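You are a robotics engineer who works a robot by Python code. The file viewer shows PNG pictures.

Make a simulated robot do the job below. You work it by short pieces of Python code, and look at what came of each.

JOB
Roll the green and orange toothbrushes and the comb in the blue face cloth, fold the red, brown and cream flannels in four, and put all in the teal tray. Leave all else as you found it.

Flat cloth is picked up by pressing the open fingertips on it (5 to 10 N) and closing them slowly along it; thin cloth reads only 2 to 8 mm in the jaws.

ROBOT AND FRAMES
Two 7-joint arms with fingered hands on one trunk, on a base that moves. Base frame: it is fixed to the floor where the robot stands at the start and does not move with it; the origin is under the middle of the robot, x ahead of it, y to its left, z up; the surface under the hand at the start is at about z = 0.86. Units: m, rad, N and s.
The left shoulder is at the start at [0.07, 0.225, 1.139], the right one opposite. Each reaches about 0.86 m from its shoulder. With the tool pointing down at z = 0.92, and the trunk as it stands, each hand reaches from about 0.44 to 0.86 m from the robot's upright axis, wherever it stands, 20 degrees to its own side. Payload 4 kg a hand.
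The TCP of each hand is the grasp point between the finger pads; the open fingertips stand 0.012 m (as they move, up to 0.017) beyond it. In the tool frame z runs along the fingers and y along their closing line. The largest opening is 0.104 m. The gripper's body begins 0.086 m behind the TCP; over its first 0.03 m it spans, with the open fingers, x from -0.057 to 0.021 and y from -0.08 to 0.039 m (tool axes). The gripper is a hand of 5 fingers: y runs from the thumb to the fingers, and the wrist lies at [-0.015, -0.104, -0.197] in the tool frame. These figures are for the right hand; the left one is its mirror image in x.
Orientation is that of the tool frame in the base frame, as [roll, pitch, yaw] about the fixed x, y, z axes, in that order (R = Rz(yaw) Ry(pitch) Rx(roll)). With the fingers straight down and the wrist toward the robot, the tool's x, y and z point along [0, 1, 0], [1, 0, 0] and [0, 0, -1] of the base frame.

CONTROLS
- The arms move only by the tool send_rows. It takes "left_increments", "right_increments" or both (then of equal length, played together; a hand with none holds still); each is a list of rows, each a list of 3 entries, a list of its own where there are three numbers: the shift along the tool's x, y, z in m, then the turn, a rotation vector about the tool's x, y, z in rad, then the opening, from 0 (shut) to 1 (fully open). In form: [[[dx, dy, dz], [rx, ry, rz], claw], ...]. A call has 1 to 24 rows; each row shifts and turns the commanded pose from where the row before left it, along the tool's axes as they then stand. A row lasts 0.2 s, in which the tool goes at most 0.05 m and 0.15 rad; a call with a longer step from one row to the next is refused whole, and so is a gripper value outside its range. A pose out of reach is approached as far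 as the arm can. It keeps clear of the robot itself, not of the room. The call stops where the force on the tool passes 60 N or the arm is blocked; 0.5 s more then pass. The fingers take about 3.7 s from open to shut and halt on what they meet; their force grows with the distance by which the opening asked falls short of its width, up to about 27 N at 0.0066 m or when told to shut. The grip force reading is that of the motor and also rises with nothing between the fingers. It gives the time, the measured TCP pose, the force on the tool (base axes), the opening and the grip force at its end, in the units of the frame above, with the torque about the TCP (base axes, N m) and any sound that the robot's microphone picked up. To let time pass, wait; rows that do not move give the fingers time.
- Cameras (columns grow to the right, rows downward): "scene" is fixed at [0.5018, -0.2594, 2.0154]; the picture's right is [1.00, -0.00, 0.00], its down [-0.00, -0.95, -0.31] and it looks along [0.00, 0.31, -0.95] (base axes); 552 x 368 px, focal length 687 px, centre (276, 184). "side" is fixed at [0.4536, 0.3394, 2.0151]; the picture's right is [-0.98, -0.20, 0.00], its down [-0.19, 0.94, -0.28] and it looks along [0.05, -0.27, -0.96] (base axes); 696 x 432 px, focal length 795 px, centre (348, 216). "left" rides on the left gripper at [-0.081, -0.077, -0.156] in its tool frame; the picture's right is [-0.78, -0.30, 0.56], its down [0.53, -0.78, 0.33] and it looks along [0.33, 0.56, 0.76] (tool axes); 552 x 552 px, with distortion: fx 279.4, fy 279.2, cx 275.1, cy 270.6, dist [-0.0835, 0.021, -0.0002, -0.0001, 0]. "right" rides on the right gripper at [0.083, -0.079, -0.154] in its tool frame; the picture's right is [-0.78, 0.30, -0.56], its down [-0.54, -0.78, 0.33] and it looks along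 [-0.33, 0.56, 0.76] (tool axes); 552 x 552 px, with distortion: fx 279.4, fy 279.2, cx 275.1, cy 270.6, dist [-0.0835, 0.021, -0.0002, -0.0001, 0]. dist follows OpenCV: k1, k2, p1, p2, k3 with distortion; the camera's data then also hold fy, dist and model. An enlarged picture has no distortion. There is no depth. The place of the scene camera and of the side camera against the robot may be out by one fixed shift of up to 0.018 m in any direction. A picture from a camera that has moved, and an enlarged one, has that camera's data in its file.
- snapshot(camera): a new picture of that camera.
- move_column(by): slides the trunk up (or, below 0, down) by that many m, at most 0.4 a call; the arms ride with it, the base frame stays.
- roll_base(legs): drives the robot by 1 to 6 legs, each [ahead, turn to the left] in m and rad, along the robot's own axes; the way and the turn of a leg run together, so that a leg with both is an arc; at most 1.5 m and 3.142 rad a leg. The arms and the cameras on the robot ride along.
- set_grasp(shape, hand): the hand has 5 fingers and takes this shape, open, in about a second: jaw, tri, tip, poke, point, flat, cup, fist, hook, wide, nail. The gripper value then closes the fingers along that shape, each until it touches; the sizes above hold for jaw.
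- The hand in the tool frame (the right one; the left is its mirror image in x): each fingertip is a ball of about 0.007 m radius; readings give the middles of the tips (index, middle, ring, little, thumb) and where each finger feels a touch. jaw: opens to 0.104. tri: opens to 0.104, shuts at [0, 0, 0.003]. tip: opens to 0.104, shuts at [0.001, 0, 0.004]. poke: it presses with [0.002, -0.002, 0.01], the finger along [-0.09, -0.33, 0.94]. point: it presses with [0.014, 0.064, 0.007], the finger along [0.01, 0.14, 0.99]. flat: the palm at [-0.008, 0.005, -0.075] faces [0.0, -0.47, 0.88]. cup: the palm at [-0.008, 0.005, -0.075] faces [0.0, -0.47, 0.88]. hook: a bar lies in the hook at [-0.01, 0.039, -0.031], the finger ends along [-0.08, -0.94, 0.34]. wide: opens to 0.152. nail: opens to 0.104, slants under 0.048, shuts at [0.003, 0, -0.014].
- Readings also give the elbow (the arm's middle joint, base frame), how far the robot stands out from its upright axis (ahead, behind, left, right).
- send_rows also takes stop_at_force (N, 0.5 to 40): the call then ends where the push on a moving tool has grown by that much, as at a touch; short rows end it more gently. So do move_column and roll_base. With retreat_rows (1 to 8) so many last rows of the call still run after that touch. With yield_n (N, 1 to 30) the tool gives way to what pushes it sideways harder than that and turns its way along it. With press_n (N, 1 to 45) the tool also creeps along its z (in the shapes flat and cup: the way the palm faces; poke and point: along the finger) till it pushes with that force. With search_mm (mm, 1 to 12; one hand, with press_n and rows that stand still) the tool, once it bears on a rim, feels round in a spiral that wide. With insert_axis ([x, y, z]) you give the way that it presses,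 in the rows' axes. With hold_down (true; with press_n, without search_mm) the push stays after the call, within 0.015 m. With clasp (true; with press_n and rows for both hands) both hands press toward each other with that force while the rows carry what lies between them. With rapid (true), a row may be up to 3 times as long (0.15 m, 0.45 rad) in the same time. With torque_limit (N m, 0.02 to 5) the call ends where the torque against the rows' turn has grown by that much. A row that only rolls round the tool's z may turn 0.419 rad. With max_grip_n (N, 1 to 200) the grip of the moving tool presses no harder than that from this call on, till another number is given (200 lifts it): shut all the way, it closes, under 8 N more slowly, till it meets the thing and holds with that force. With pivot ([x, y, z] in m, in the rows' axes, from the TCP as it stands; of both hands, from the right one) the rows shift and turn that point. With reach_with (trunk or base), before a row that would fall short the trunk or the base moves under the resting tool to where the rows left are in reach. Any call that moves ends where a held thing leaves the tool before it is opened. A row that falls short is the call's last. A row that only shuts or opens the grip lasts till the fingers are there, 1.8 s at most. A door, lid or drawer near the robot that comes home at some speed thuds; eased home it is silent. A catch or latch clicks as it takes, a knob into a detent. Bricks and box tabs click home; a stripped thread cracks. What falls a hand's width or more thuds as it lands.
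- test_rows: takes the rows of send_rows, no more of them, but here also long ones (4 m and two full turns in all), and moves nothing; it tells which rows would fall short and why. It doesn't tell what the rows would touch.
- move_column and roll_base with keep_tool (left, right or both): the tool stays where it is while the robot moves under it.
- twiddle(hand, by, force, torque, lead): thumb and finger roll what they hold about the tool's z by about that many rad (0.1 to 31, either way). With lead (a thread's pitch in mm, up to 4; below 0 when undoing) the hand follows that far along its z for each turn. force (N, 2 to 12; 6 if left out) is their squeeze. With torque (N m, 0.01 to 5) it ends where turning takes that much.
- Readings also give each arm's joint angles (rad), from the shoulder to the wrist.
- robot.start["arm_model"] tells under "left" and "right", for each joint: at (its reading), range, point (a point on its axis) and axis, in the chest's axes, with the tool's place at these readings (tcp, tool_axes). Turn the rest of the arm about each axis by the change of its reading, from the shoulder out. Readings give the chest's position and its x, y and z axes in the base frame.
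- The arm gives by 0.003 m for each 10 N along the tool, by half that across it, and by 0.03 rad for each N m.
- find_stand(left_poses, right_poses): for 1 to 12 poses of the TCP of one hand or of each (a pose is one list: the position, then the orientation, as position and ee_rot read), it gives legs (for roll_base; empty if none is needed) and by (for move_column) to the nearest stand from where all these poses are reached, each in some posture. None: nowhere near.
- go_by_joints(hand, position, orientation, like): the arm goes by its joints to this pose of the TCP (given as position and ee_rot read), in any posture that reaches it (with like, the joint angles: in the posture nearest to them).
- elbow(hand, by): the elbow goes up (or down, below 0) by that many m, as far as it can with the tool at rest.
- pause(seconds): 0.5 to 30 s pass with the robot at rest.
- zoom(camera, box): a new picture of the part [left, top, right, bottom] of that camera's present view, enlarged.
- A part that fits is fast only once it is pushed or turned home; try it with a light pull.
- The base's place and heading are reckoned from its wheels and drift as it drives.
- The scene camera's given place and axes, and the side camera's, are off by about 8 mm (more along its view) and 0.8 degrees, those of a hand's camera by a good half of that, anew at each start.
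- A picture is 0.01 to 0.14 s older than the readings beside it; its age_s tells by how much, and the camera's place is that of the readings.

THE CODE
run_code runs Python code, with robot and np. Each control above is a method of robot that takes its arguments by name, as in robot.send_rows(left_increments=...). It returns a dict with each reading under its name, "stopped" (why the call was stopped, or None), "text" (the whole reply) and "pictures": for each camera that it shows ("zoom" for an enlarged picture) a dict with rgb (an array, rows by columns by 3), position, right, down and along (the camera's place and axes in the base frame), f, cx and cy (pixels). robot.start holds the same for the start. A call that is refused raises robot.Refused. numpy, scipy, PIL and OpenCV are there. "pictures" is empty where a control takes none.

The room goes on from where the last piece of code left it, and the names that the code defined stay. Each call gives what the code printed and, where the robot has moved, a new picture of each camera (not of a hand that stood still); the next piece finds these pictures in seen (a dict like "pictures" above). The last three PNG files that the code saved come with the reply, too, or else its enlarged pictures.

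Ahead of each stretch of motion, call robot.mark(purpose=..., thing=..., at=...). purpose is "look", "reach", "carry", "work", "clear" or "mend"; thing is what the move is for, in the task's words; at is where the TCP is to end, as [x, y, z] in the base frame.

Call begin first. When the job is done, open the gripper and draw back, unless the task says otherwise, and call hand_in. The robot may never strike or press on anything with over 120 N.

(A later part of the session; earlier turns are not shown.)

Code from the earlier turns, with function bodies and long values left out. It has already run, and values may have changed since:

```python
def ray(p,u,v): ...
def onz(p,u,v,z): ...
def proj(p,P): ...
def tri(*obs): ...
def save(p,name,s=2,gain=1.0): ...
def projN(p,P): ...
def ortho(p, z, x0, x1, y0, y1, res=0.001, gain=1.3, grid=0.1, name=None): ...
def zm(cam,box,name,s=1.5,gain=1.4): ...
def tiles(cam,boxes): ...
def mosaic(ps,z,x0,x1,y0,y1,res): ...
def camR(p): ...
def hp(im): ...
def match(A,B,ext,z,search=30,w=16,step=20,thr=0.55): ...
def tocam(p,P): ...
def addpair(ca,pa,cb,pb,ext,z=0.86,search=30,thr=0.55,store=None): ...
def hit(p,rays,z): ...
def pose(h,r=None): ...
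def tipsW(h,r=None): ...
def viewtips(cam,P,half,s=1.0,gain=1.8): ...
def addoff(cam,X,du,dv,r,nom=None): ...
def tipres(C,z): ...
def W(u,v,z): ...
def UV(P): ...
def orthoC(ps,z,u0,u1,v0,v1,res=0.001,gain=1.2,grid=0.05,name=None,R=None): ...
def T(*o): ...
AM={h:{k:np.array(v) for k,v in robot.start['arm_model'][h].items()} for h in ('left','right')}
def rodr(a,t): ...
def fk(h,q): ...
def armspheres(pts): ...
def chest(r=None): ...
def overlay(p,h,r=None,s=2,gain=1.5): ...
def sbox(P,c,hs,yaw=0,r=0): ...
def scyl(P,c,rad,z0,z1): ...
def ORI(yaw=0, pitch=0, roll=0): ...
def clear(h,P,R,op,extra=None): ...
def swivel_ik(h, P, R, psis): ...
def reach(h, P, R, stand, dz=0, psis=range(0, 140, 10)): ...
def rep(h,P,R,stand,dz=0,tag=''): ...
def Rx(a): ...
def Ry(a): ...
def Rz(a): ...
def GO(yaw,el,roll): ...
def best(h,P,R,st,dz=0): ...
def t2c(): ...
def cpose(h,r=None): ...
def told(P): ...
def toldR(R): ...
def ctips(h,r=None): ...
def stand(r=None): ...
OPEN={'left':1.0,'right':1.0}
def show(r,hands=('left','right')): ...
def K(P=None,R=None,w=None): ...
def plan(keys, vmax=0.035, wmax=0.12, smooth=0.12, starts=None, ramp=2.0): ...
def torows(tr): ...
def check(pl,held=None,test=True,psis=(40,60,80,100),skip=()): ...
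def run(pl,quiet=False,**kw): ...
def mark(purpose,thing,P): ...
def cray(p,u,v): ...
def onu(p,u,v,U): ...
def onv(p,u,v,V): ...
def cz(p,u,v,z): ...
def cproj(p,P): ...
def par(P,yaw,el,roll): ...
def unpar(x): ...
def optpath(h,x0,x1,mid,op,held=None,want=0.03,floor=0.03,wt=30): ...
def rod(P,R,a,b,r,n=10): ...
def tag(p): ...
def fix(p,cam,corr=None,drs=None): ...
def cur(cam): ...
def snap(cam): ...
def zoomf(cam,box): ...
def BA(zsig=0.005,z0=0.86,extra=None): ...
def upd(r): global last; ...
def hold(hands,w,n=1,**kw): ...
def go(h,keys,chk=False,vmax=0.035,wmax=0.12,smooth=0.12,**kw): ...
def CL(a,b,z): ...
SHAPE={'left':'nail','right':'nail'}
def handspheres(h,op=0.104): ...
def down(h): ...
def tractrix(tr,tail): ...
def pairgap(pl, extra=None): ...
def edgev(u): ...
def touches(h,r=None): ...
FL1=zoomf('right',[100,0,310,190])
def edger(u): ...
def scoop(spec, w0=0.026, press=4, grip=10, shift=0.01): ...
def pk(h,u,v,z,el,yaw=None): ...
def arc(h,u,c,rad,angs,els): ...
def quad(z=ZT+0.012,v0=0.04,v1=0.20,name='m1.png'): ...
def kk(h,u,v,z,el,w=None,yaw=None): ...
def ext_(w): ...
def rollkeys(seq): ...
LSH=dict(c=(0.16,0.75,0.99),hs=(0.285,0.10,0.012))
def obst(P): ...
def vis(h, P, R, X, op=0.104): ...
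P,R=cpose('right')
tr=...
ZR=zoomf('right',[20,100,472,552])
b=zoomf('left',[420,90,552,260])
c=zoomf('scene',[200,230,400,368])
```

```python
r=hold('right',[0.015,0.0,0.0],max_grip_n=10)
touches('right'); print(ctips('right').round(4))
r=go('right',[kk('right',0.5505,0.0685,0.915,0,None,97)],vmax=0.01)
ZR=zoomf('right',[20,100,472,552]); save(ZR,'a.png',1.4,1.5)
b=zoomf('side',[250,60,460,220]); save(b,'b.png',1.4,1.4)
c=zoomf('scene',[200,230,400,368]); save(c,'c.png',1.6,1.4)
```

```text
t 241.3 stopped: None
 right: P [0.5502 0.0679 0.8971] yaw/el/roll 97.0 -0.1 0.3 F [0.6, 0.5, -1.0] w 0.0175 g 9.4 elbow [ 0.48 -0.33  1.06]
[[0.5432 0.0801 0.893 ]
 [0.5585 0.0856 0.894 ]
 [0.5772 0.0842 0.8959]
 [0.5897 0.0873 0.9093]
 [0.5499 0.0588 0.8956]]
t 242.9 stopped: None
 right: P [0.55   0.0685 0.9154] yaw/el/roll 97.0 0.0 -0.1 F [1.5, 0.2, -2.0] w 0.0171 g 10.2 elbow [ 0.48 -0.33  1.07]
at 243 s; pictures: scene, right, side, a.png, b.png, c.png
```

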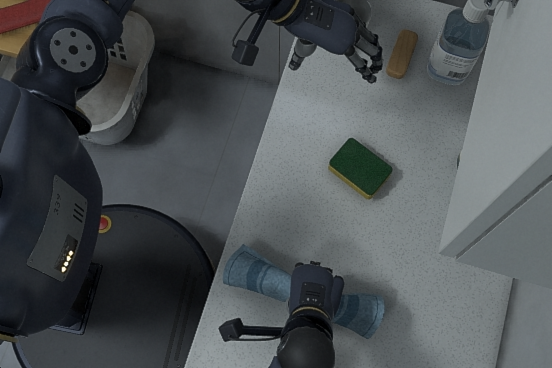

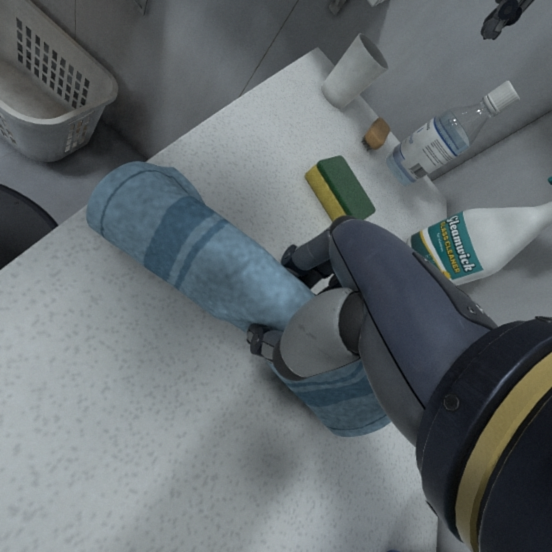

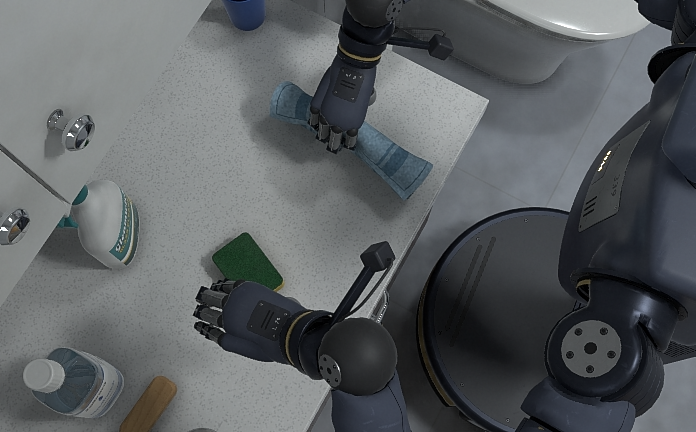

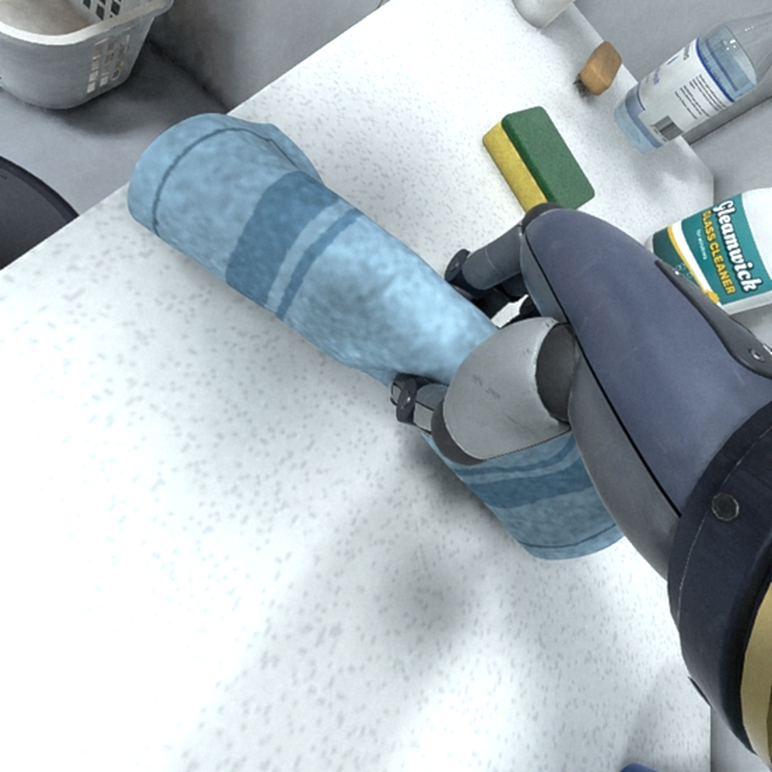

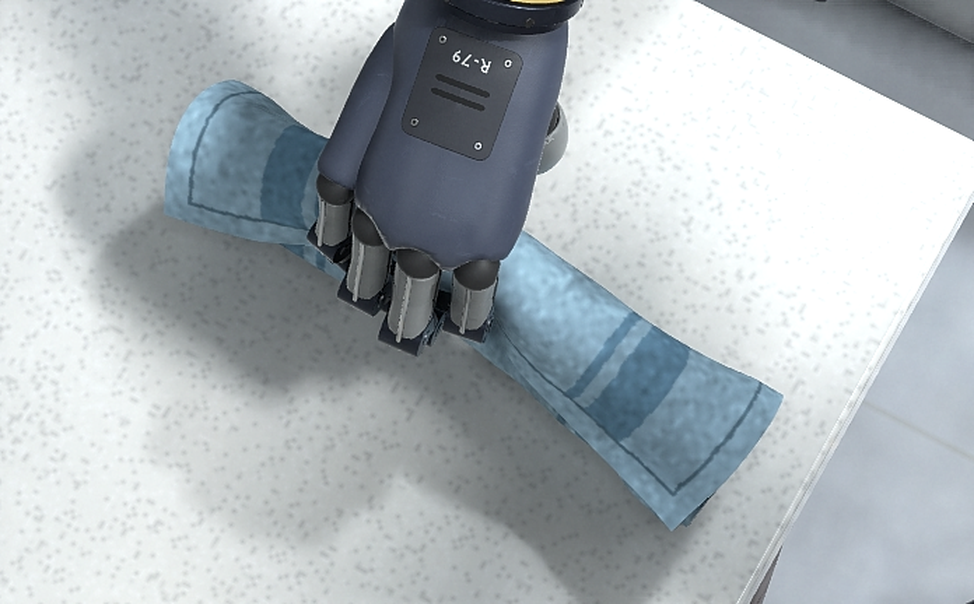

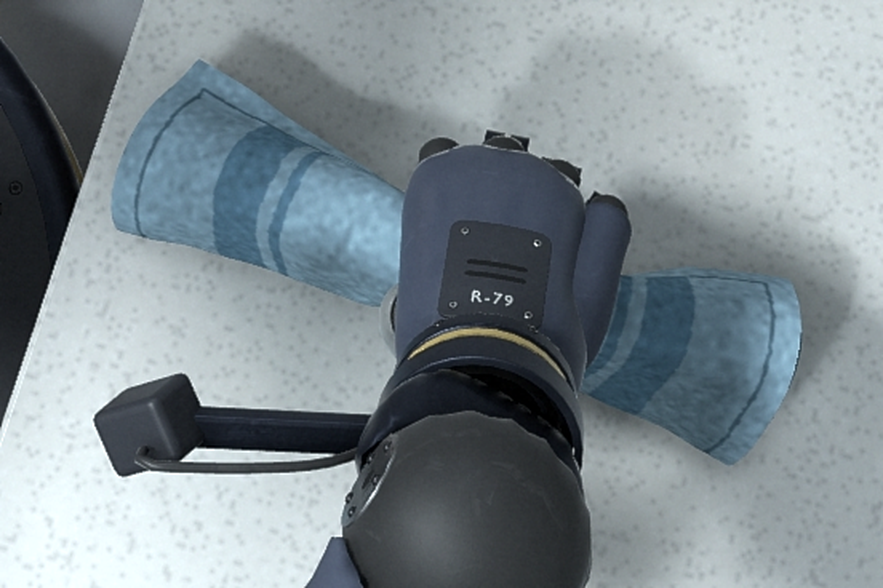

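```python
c1=T((c,204/1.6,91/1.6),(b,677/1.4,492/1.4)); c2=T((c,776/1.6,282/1.6),(b,189/1.4,207/1.4))
print('near stitch corner',c1,'far stitch corner',c2)
for z in (0.89,0.91):
    print(z,'scene near L',cz(c,203/1.6,60/1.6,z).round(3),'near R',cz(c,115/1.6,232/1.6,z).round(3),'far L',cz(c,793/1.6,283/1.6,z).round(3),'far R',cz(c,733/1.6,463/1.6,z).round(3))
```

```text
near stitch corner (array([0.4407, 0.111 , 0.9174]), [0.0009, 0.0009]) far stitch corner (array([0.663 , 0.103 , 0.9206]), [0.0022, 0.0022])
0.89 scene near L [0.434 0.128 0.89 ] near R [0.423 0.055 0.89 ] far L [0.674 0.111 0.89 ] far R [0.669 0.04  0.89 ]
0.91 scene near L [0.437 0.124 0.91 ] near R [0.425 0.052 0.91 ] far L [0.672 0.107 0.91 ] far R [0.667 0.037 0.91 ]
at 243 s; pictures: none, as the robot has not moved
```

```python
keys=[kk('right',0.58,0.085,0.926,0,None,75),kk('right',0.64,0.12,0.928,0,None,35),kk('right',0.71,0.14,0.926,0,None,14),kk('right',0.772,0.143,0.917,0,None,11),kk('right',0.780,0.143,0.893,0,None,11)]
pl=plan({'right':keys},vmax=0.025,wmax=0.1)
# roll as spheres in the tool frame
P,R=cpose('right'); pts=np.array([[0.431+t*0.239,0.088-t*0.016,0.905] for t in np.linspace(0.1,0.9,7)])
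ROLLS=np.c_[(pts-P)@R,np.full(7,0.036)]
check(pl,held={'right':ROLLS},test=False); pairgap(pl)
r=run(pl)
ZR=zoomf('right',[20,100,472,552]); save(ZR,'a.png',1.4,1.5)
b=zoomf('left',[330,0,552,222]); save(b,'b.png',1.4,1.6)
```

```text
right 21 rows; hand {'spray': (0.029, 19), 'bcup': (0.016, 21), 'sponge': (0.023, 13)} low -0.0141 arm {} joint margin 0.42
hand gap 0.155 at row 17
t 247.5 stopped: None
 right: P [0.7801 0.1433 0.8944] yaw/el/roll 11.1 -0.0 0.1 F [-1.1, 0.3, 1.6] w 0.0163 g 10.2 elbow [ 0.51 -0.15  1.09]
at 248 s; pictures: scene, right, side, a.png, b.png
```

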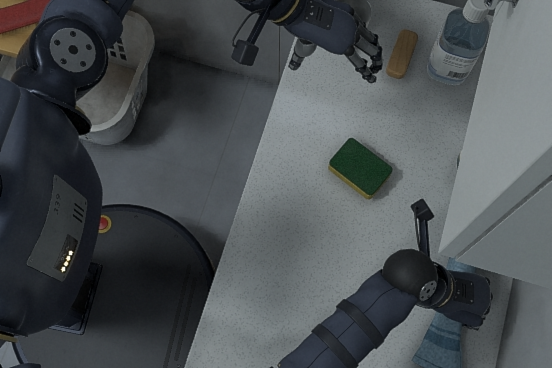

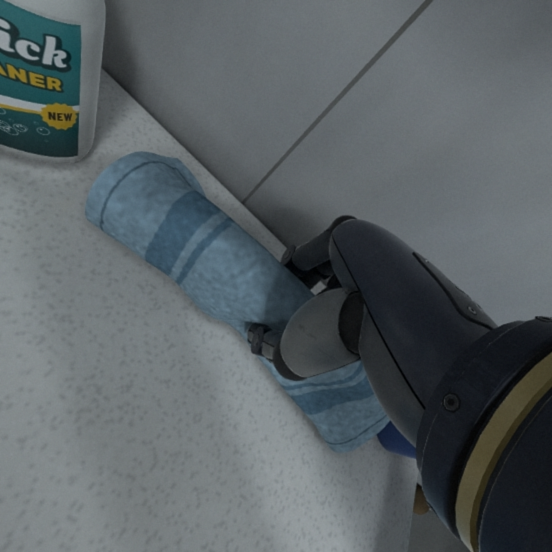

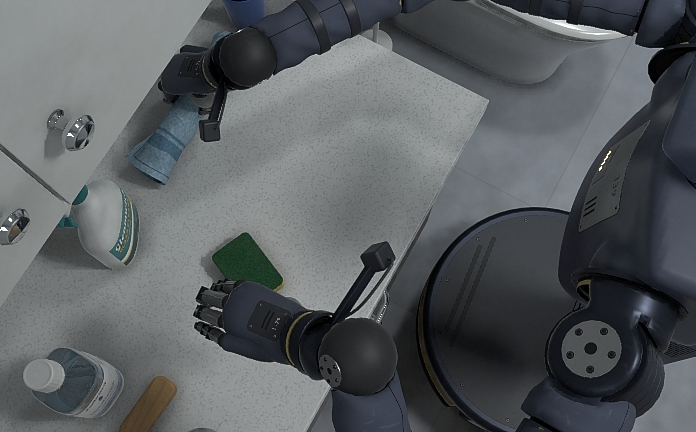

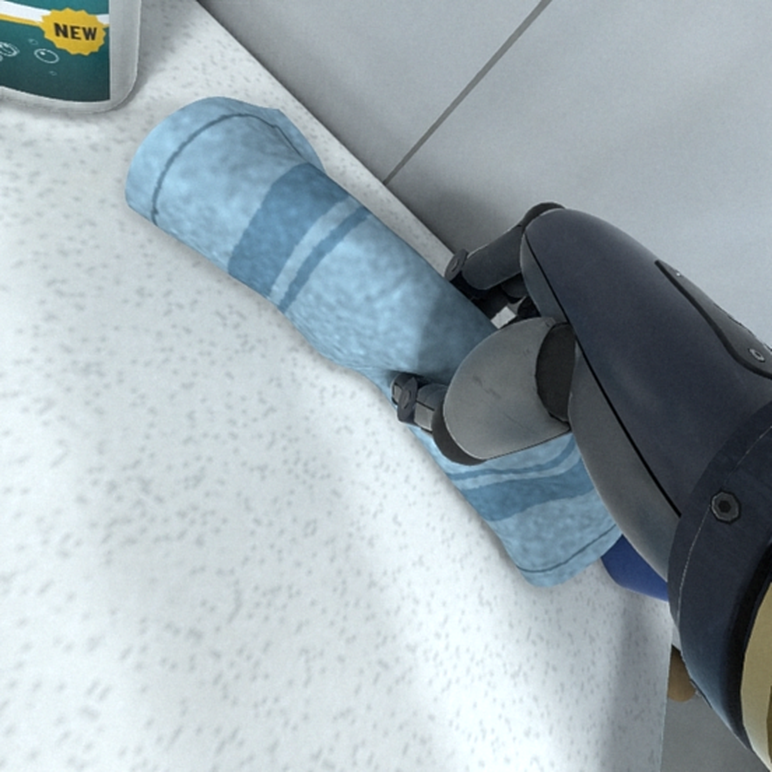

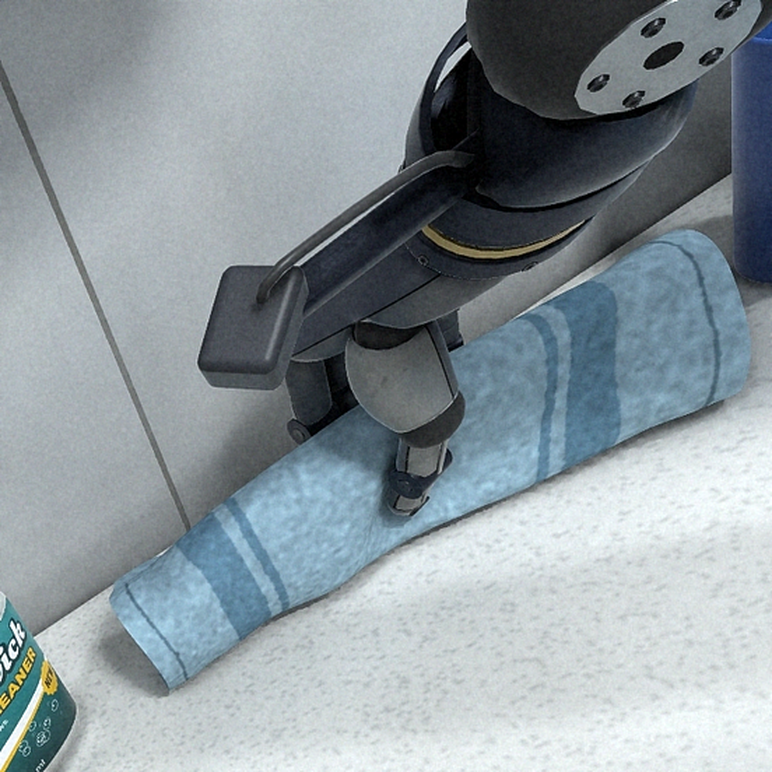

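```python
mark('clear','blue face cloth roll',[0.70,0.12,0.98])
P,R=cpose('right')
tr={'right':[(P,R,0.0)]}
ws=[0.026,0.036,0.046,0.056,0.066,0.076,0.086,0.096]
for i,w in enumerate(ws):
    f=(i+1)/len(ws); tr['right'].append((P+np.array([0.007*f,0.0013*f,-0.004*min(1,2*f)]),GO(11-5*f,0,0),w/0.104))
r=run(tr)
ZR=zoomf('right',[20,100,472,552]); save(ZR,'a.png',1.4,1.5)
b=zoomf('left',[330,0,552,222]); save(b,'b.png',1.4,1.6)
c=zoomf('side',[100,10,280,200]); save(c,'c.png',1.4,1.4)
```

```text
t 249.7 stopped: None
 right: P [0.7877 0.1446 0.8898] yaw/el/roll 5.9 0.2 0.1 F [0.1, -0.1, 1.2] w 0.0954 g 0.2 elbow [ 0.51 -0.14  1.09]
at 250 s; pictures: scene, right, side, a.png, b.png, c.png
```

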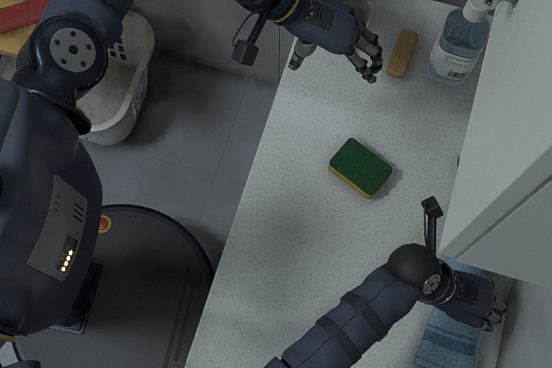

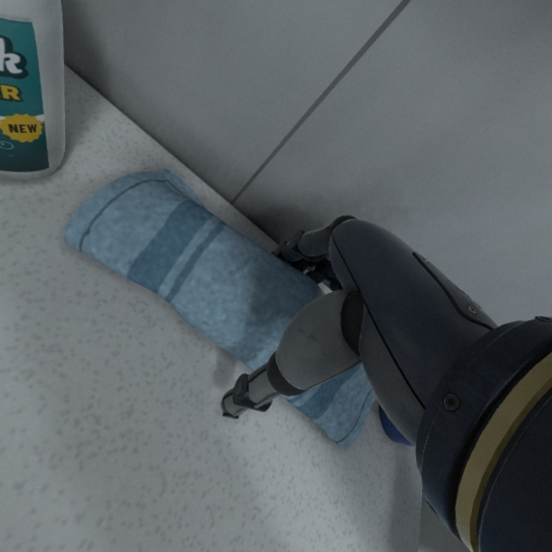

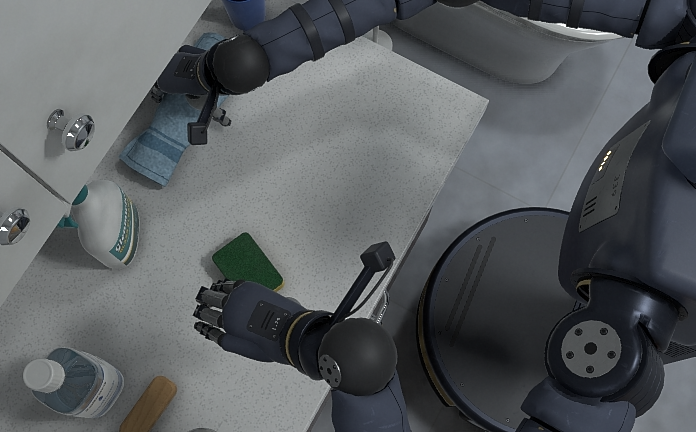

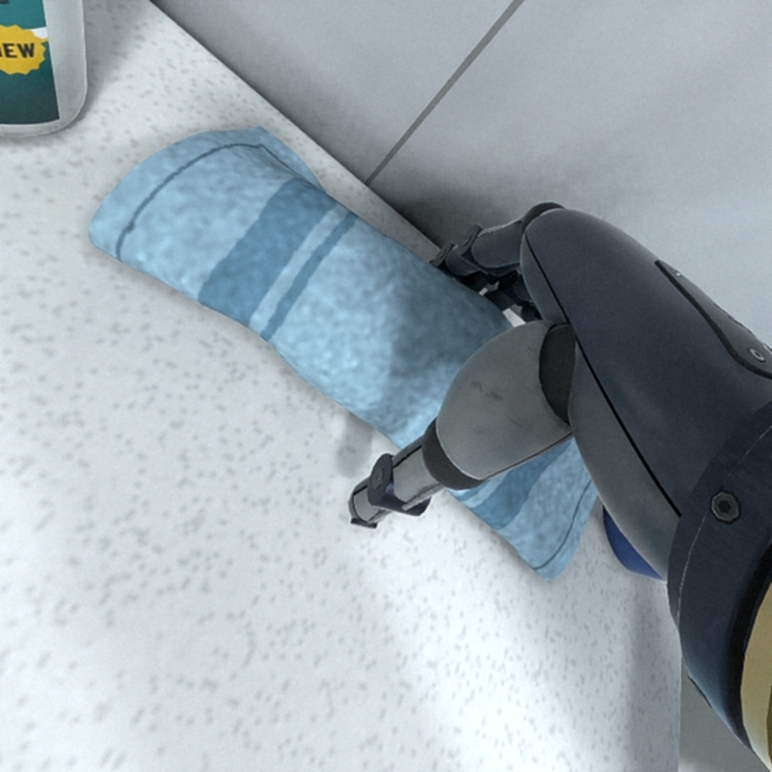

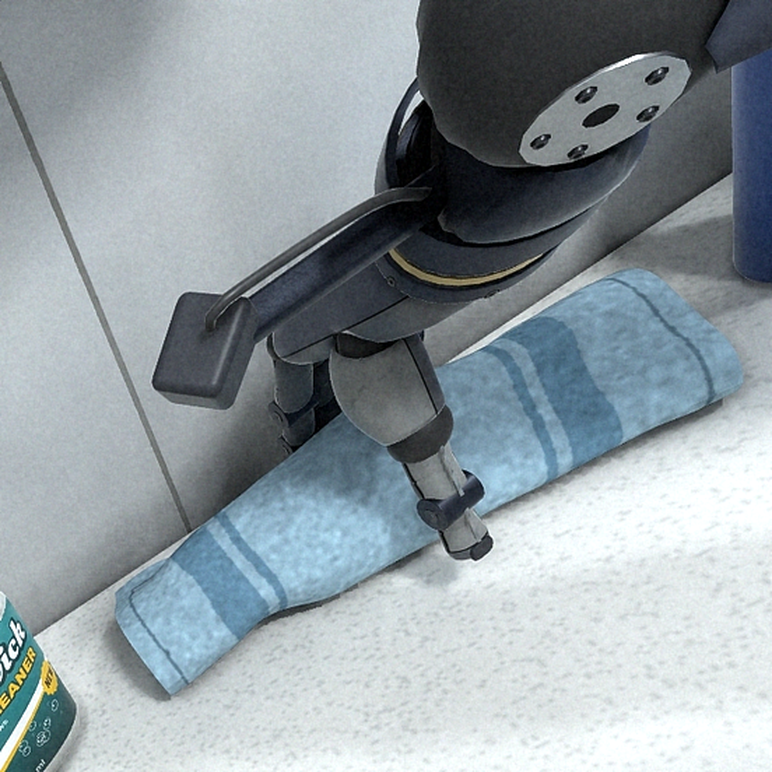

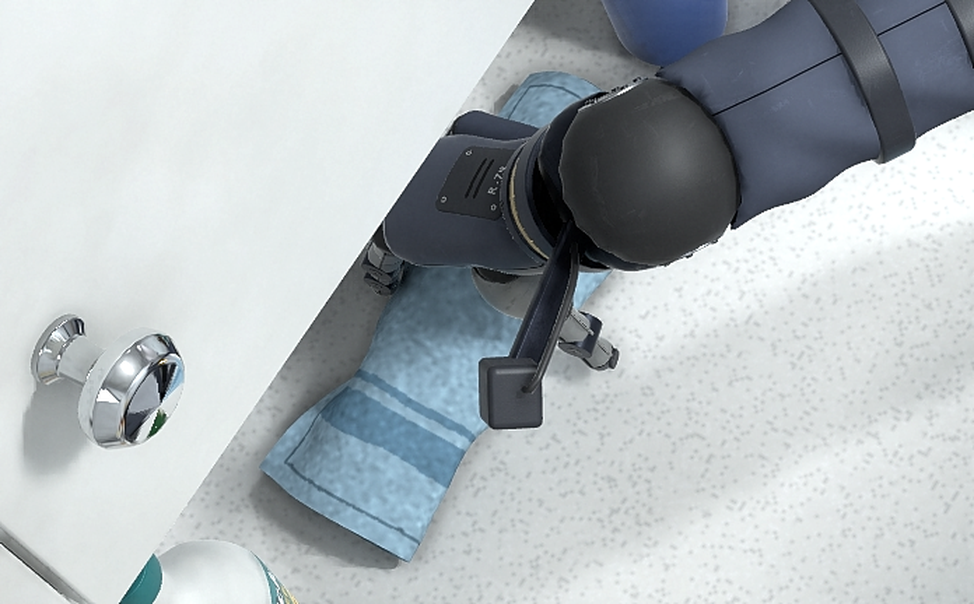

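```python
st,dz=stand()
for hd_ in (5.8,25,40,55):
  for dz_ in (0,0.15,0.3):
    out=[]
    for P in [(-0.03,0.72,1.02),(0.17,0.72,1.02),(0.36,0.72,1.02)]:
        ok=[]
        for yaw in range(0,181,30):
            b=best('left',np.array(P),GO(yaw,0,0),(st[0],st[1],hd_),dz_)
            if b and b[0]>0.1: ok.append((yaw,b[0]))
        out.append(ok)
    print(hd_,dz_,out)
print(AM['left']['range'].round(2))
```

```text
5.8 0 [[(60, 0.18), (90, 0.15)], [(0, 0.3), (30, 0.27), (60, 0.22), (90, 0.23), (120, 0.27), (150, 0.3), (180, 0.14)], [(0, 0.65), (30, 0.6), (60, 0.62), (90, 0.54), (120, 0.47), (150, 0.2)]]
5.8 0.15 [[(0, 0.15), (30, 0.3), (60, 0.41), (90, 0.43), (120, 0.33), (150, 0.15), (180, 0.24)], [(0, 0.36), (30, 0.48), (60, 0.51), (90, 0.41), (120, 0.39), (150, 0.5), (180, 0.29)], [(0, 0.64), (30, 0.68), (60, 0.63), (90, 0.7), (120, 0.61), (150, 0.39), (180, 0.13)]]
5.8 0.3 [[(0, 0.36), (30, 0.49), (60, 0.63), (90, 0.63), (120, 0.64), (150, 0.54), (180, 0.29)], [(0, 0.54), (30, 0.65), (60, 0.68), (90, 0.67), (120, 0.56), (150, 0.31), (180, 0.3)], [(0, 0.82), (30, 0.88), (60, 0.85), (90, 0.68), (120, 0.68), (150, 0.47), (180, 0.29)]]
25 0 [[(0, 0.41), (30, 0.34), (60, 0.28), (90, 0.28), (120, 0.32), (150, 0.36), (180, 0.24)], [(0, 0.68), (30, 0.64), (60, 0.57), (90, 0.53), (120, 0.46), (150, 0.28)], [(0, 0.78), (30, 0.83), (60, 0.6), (90, 0.48), (120, 0.32), (150, 0.16)]]
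25 0.15 [[(0, 0.42), (30, 0.4), (60, 0.52), (90, 0.45), (120, 0.39), (150, 0.53), (180, 0.41)], [(0, 0.72), (30, 0.64), (60, 0.57), (90, 0.52), (120, 0.61), (150, 0.45), (180, 0.23)], [(0, 1.02), (30, 0.93), (60, 0.83), (90, 0.65), (120, 0.45), (150, 0.31), (180, 0.16)]]
25 0.3 [[(0, 0.54), (30, 0.64), (60, 0.74), (90, 0.7), (120, 0.62), (150, 0.44), (180, 0.36)], [(0, 0.81), (30, 0.82), (60, 0.78), (90, 0.73), (120, 0.69), (150, 0.49), (180, 0.26)], [(0, 1.07), (30, 1.15), (60, 1.04), (90, 0.83), (120, 0.65), (150, 0.51)]]
40 0 [[(0, 0.6), (30, 0.65), (60, 0.61), (90, 0.55), (120, 0.53), (150, 0.43), (180, 0.19)], [(0, 0.71), (30, 0.83), (60, 0.68), (90, 0.57), (120, 0.39), (150, 0.25)], [(0, 0.88), (30, 0.9), (60, 0.73), (90, 0.51), (120, 0.36), (150, 0.14)]]
40 0.15 [[(0, 0.61), (30, 0.65), (60, 0.65), (90, 0.55), (120, 0.56), (150, 0.57), (180, 0.37)], [(0, 0.91), (30, 0.83), (60, 0.67), (90, 0.64), (120, 0.41), (150, 0.3), (180, 0.26)], [(0, 0.99), (30, 1.08), (60, 0.92), (90, 0.67), (120, 0.48), (150, 0.33)]]
40 0.3 [[(0, 0.81), (30, 0.82), (60, 0.86), (90, 0.76), (120, 0.78), (150, 0.6), (180, 0.38)], [(0, 1.07), (30, 1.04), (60, 0.89), (90, 0.87), (120, 0.66), (150, 0.49), (180, 0.3)], [(0, 0.79), (30, 1.1), (60, 1.14), (90, 0.84), (120, 0.63)]]
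55 0 [[(0, 0.54), (30, 0.8), (60, 0.76), (90, 0.67), (120, 0.55), (150, 0.36), (180, 0.15)], [(0, 0.77), (30, 0.88), (60, 0.82), (90, 0.61), (120, 0.4), (150, 0.23)], [(0, 0.63), (30, 0.93), (60, 0.81), (90, 0.65), (120, 0.43)]]
55 0.15 [[(0, 0.77), (30, 0.97), (60, 0.76), (90, 0.66), (120, 0.59), (150, 0.37), (180, 0.23)], [(0, 0.9), (30, 1.02), (60, 0.87), (90, 0.74), (120, 0.53), (150, 0.39), (180, 0.22)], [(0, 0.64), (30, 0.93), (60, 0.89), (90, 0.74), (120, 0.5)]]
55 0.3 [[(0, 0.86), (30, 1.19), (60, 0.97), (90, 0.87), (120, 0.77), (150, 0.6), (180, 0.43)], [(0, 0.93), (30, 1.24), (60, 1.09), (90, 0.88), (120, 0.65), (150, 0.52), (180, 0.32)], [(30, 0.7), (60, 0.76), (90, 0.6)]]
[[-1.15  2.97]
 [-0.4   2.57]
 [-2.57  2.57]
 [ 0.03  2.51]
 [-2.86  2.86]
 [-2.01  2.01]
 [-3.    3.  ]]
at 250 s; pictures: none, as the robot has not moved
```

```python
mark('clear','blue face cloth roll',[0.52,-0.03,1.0])
P,R=cpose('right')
keys=[K(P+np.array([0.002,0,0.03]),None,0.1),K(np.array([0.775,0.135,0.955]),GO(6,3,0)),K(np.array([0.66,0.07,0.985]),GO(12,5,10)),K(np.array([0.52,-0.03,1.0]),GO(15,5,25))]
pl=plan({'right':keys},vmax=0.035,smooth=0.06)
check(pl,test=False)
r=run(pl)
ZR=zoomf('right',[0,0,552,552]); save(ZR,'a.png',1.4,1.5)
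c=zoomf('side',[100,10,280,200]); save(c,'c.png',1.4,1.4)
mark('reach','red flannel',[0.5,0.38,1.25])
r=upd(robot.move_column(by=0.17)); show(r); print(stand())
```

```text
right 13 rows; hand {'wall': (0.011, 1)} low 0.0179 arm {} joint margin 0.05
t 252.8 stopped: None
 right: P [ 0.5197 -0.0298  1.0004] yaw/el/roll 14.7 4.8 24.7 F [0.6, 0.0, -0.4] w 0.0973 g 0.0 elbow [ 0.39 -0.45  1.09]
t 255.3 stopped: None
 left: P [0.5002 0.3808 1.2488] yaw/el/roll 5.0 7.9 -0.3 F [-2.3, 0.2, 1.5] w 0.1022 g 0.0 elbow [0.17 0.58 1.29]
 right: P [ 0.5204 -0.0294  1.1702] yaw/el/roll 14.7 4.7 24.7 F [0.5, -0.3, -1.3] w 0.0973 g 0.1 elbow [ 0.39 -0.45  1.27]
((np.float64(0.09251530201991336), np.float64(0.0189623621565312), np.float64(5.809972359756788)), np.float64(0.17070000000000007))
at 255 s; pictures: scene, right, left, side, a.png, c.png
```

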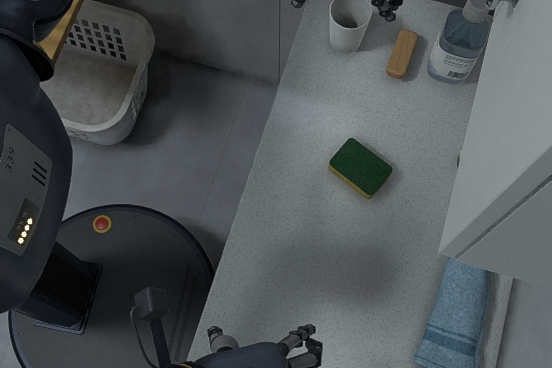

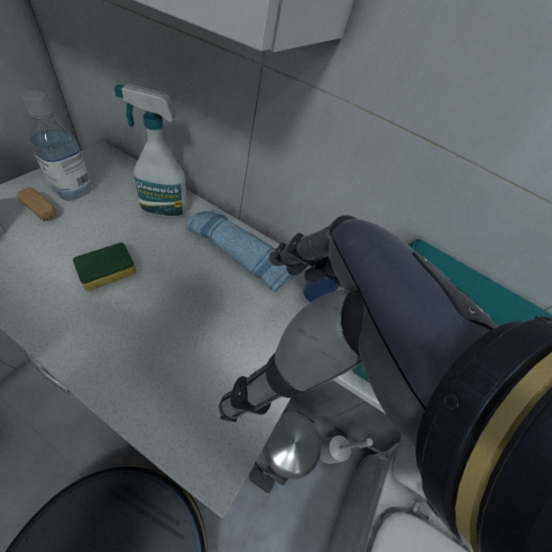

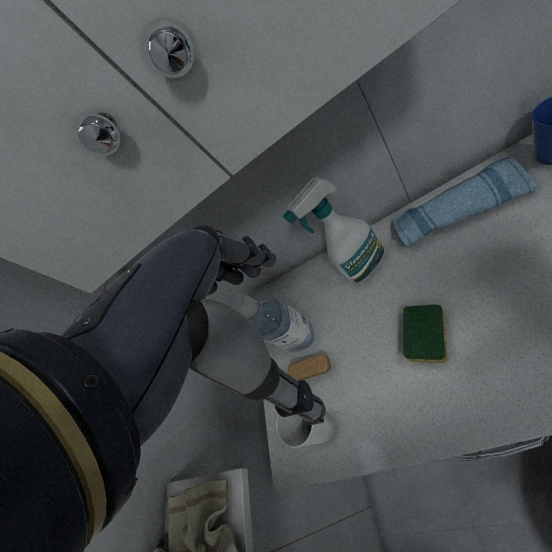

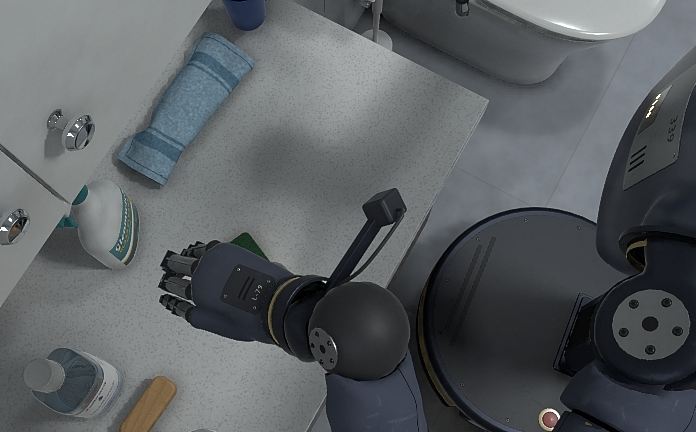

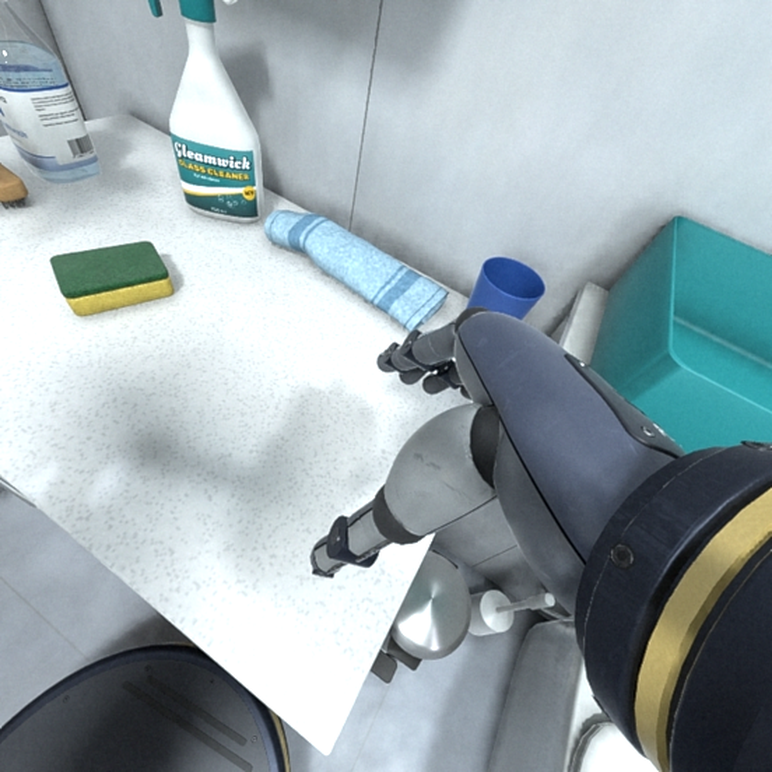

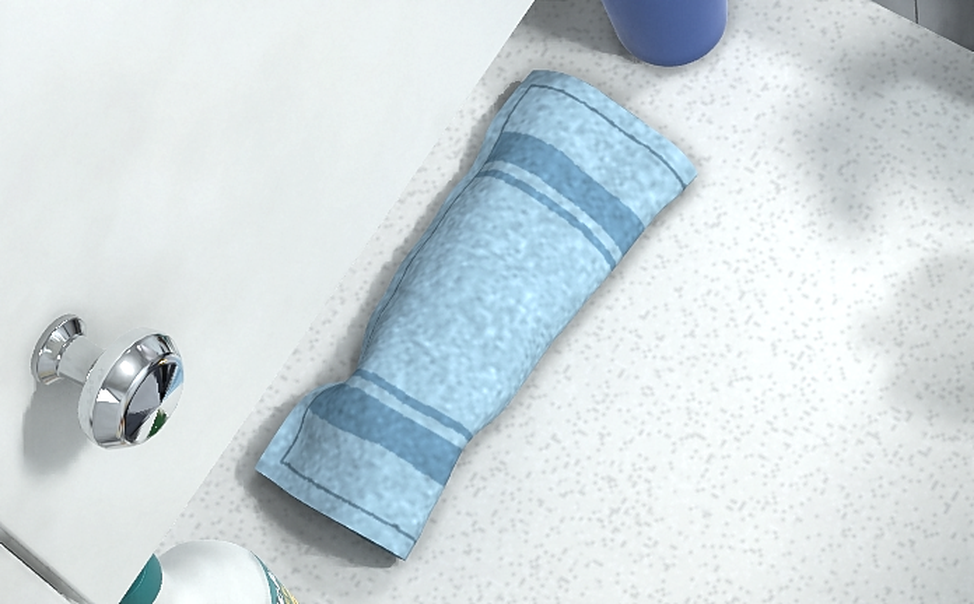

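```python
CR0=zoomf('left',[130,440,290,552]); save(CR0,'a.png',1.4,2.2)
ROLLP=zoomf('side',[100,10,280,200])
st,dz=stand()
X=np.array([[-0.1,0.68,1.01],[-0.1,0.82,1.01],[0.0,0.75,1.01],[0.08,0.68,1.01],[0.17,0.75,1.01],[0.27,0.68,1.01],[0.42,0.68,1.01],[0.42,0.82,1.01]])
res_=[]
for u in (0.08,0.14,0.2,0.26):
 for v in (0.52,0.58,0.64):
  for z in (1.15,1.2,1.25):
   for yaw in (60,80,100):
    for el in (-25,-10,5):
     for roll in (-15,0,15):
        P=np.array([u,v,z]); R=GO(yaw,el,roll); sol,d=reach('left',P,R,st,dz,(40,60,80))
        if not sol: continue
        m=max(x[2] for x in sol)
        if m<0.25: continue
        vv=vis('left',P,R,X); n=sum(15<a<537 and 15<b<537 and g>0.004 for a,b,g in vv)
        res_.append((n,round(float(m),2),u,v,z,yaw,el,roll,vv))
res_.sort(key=lambda x:(-x[0],-x[1]))
for x in res_[:10]: print(x)
```

```text
(7, 0.3, 0.26, 0.64, 1.25, 60, 5, 0, [(214, 581, 0.024), (177, 486, 0.011), (230, 472, 0.009), (288, 468, 0.013), (291, 379, 0.006), (363, 351, 0.031), (421, 261, 0.031), (343, 233, 0.031)])
(7, 0.25, 0.26, 0.64, 1.25, 60, 5, 15, [(286, 546, 0.027), (246, 462, 0.007), (288, 451, 0.006), (340, 448, 0.012), (334, 362, 0.025), (405, 329, 0.031), (463, 222, 0.031), (373, 204, 0.031)])
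(6, 0.32, 0.2, 0.64, 1.2, 60, 5, -15, [(133, 593, 0.016), (94, 479, 0.005), (171, 457, 0.005), (246, 446, 0.002), (257, 352, 0.006), (340, 323, 0.031), (402, 243, 0.031), (325, 214, 0.031)])
(6, 0.3, 0.08, 0.64, 1.15, 60, 5, 0, [(238, 476, 0.011), (189, 391, -0.012), (253, 362, 0.002), (326, 340, 0.029), (324, 254, 0.031), (416, 202, 0.031), (486, 95, 0.031), (380, 102, 0.031)])
(6, 0.28, 0.08, 0.64, 1.15, 60, 5, -15, [(185, 495, 0.013), (133, 399, -0.012), (214, 371, -0.011), (296, 353, 0.015), (300, 270, 0.024), (388, 236, 0.031), (448, 160, 0.031), (361, 146, 0.031)])
(6, 0.28, 0.2, 0.64, 1.25, 60, -10, 15, [(301, 460, 0.011), (248, 401, -0.012), (290, 382, 0.004), (341, 367, 0.025), (325, 293, 0.031), (393, 248, 0.031), (444, 133, 0.031), (347, 127, 0.031)])
(6, 0.27, 0.2, 0.64, 1.2, 60, -10, 15, [(280, 474, 0.014), (228, 409, -0.007), (270, 389, -0.004), (322, 375, 0.016), (307, 293, 0.031), (378, 244, 0.031), (433, 114, 0.031), (330, 111, 0.031)])
(5, 0.39, 0.26, 0.64, 1.25, 60, -25, -15, [(152, 481, 0.009), (92, 422, -0.004), (155, 401, -0.011), (217, 389, -0.014), (215, 316, 0.008), (286, 290, 0.024), (342, 210, 0.031), (268, 165, 0.031)])
(5, 0.36, 0.26, 0.64, 1.15, 60, -25, 0, [(184, 504, 0.015), (120, 439, -0.002), (173, 418, -0.004), (233, 404, -0.007), (218, 318, 0.008), (296, 277, 0.023), (357, 154, 0.031), (252, 117, 0.031)])
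(5, 0.36, 0.26, 0.64, 1.25, 60, -10, 0, [(223, 513, 0.018), (175, 444, 0.001), (225, 427, -0.004), (278, 418, -0.006), (273, 341, 0.013), (340, 310, 0.031), (392, 220, 0.031), (313, 192, 0.031)])
at 255 s; pictures: a.png
```

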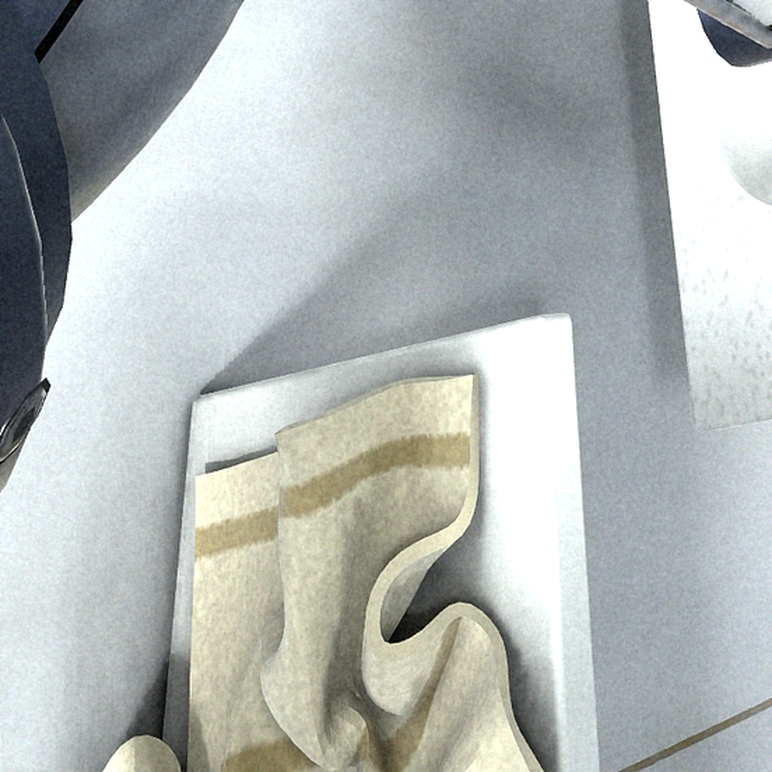

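```python
print('shelf corner',T((CR0,568/1.4,316/1.4),(FL1,807/1.6,655/1.6)))
print('cream corner',T((CR0,476/1.4,377/1.4),(FL1,797/1.6,634/1.6)))
for h in ['left']:
    r=upd(robot.set_grasp(shape='nail',hand=h)); SHAPE[h]='nail'; OPEN[h]=1.0
keys=[K(np.array([0.40,0.53,1.24]),GO(35,5,3),0.03),K(np.array([0.24,0.63,1.23]),GO(60,5,8),0.03)]
pl=plan({'left':keys},vmax=0.04); check(pl)
```

```text
shelf corner (array([0.4365, 0.6388, 0.9994]), [0.0012, 0.0012])
cream corner (array([0.4258, 0.6776, 1.0047]), [0.0004, 0.0004])
left 12 rows; hand {} low 0.3746 arm {} joint margin 0.16
  test: every row is in reach
left fingertips at the last pose, as now bent (base frame): [[0.465, 0.567, 1.234], [0.416, 0.525, 1.278], [0.402, 0.532, 1.288], [0.393, 0.538, 1.295], [0.379, 0.489, 1.223]]
at 257 s; pictures: scene, left, side
```

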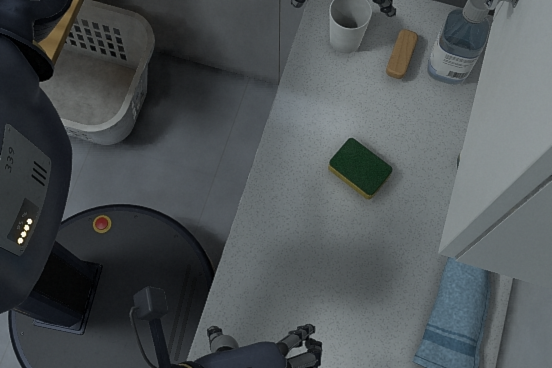

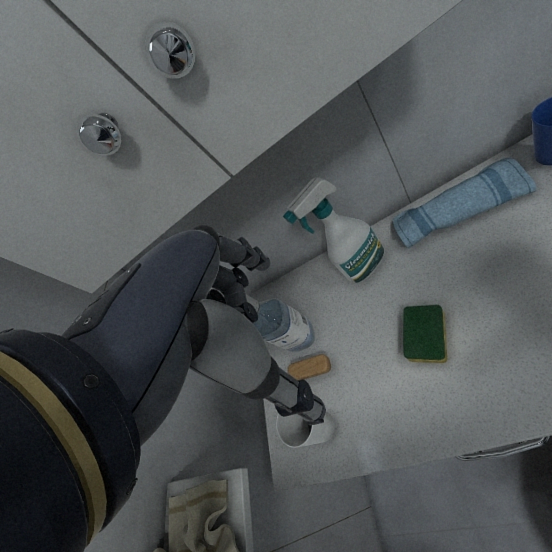

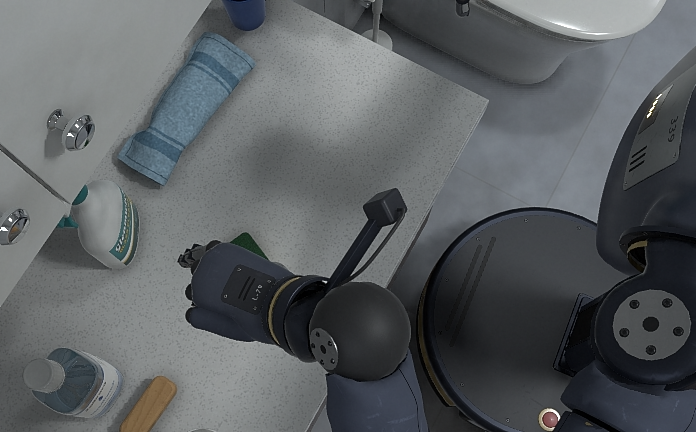

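```python
LSH.update(c=(0.16,0.745,0.991),hs=(0.279,0.106,0.009))
mark('reach','red flannel',[0.24,0.63,1.23])
r=run(pl)
SV1=zoomf('left',[170,200,520,550]); save(SV1,'a.png',2,1.9)
orthoC(SV1,1.01,-0.2,0.47,0.58,0.87,0.0006,1.9,0.05,'b.png');
```

```text
t 260.7 stopped: None
 left: P [0.2409 0.6301 1.2306] yaw/el/roll 59.9 5.2 8.1 F [-0.6, 0.7, 2.1] w 0.0296 g 0.0 elbow [-0.11  0.46  1.37]
at 261 s; pictures: scene, left, side, a.png, b.png
```

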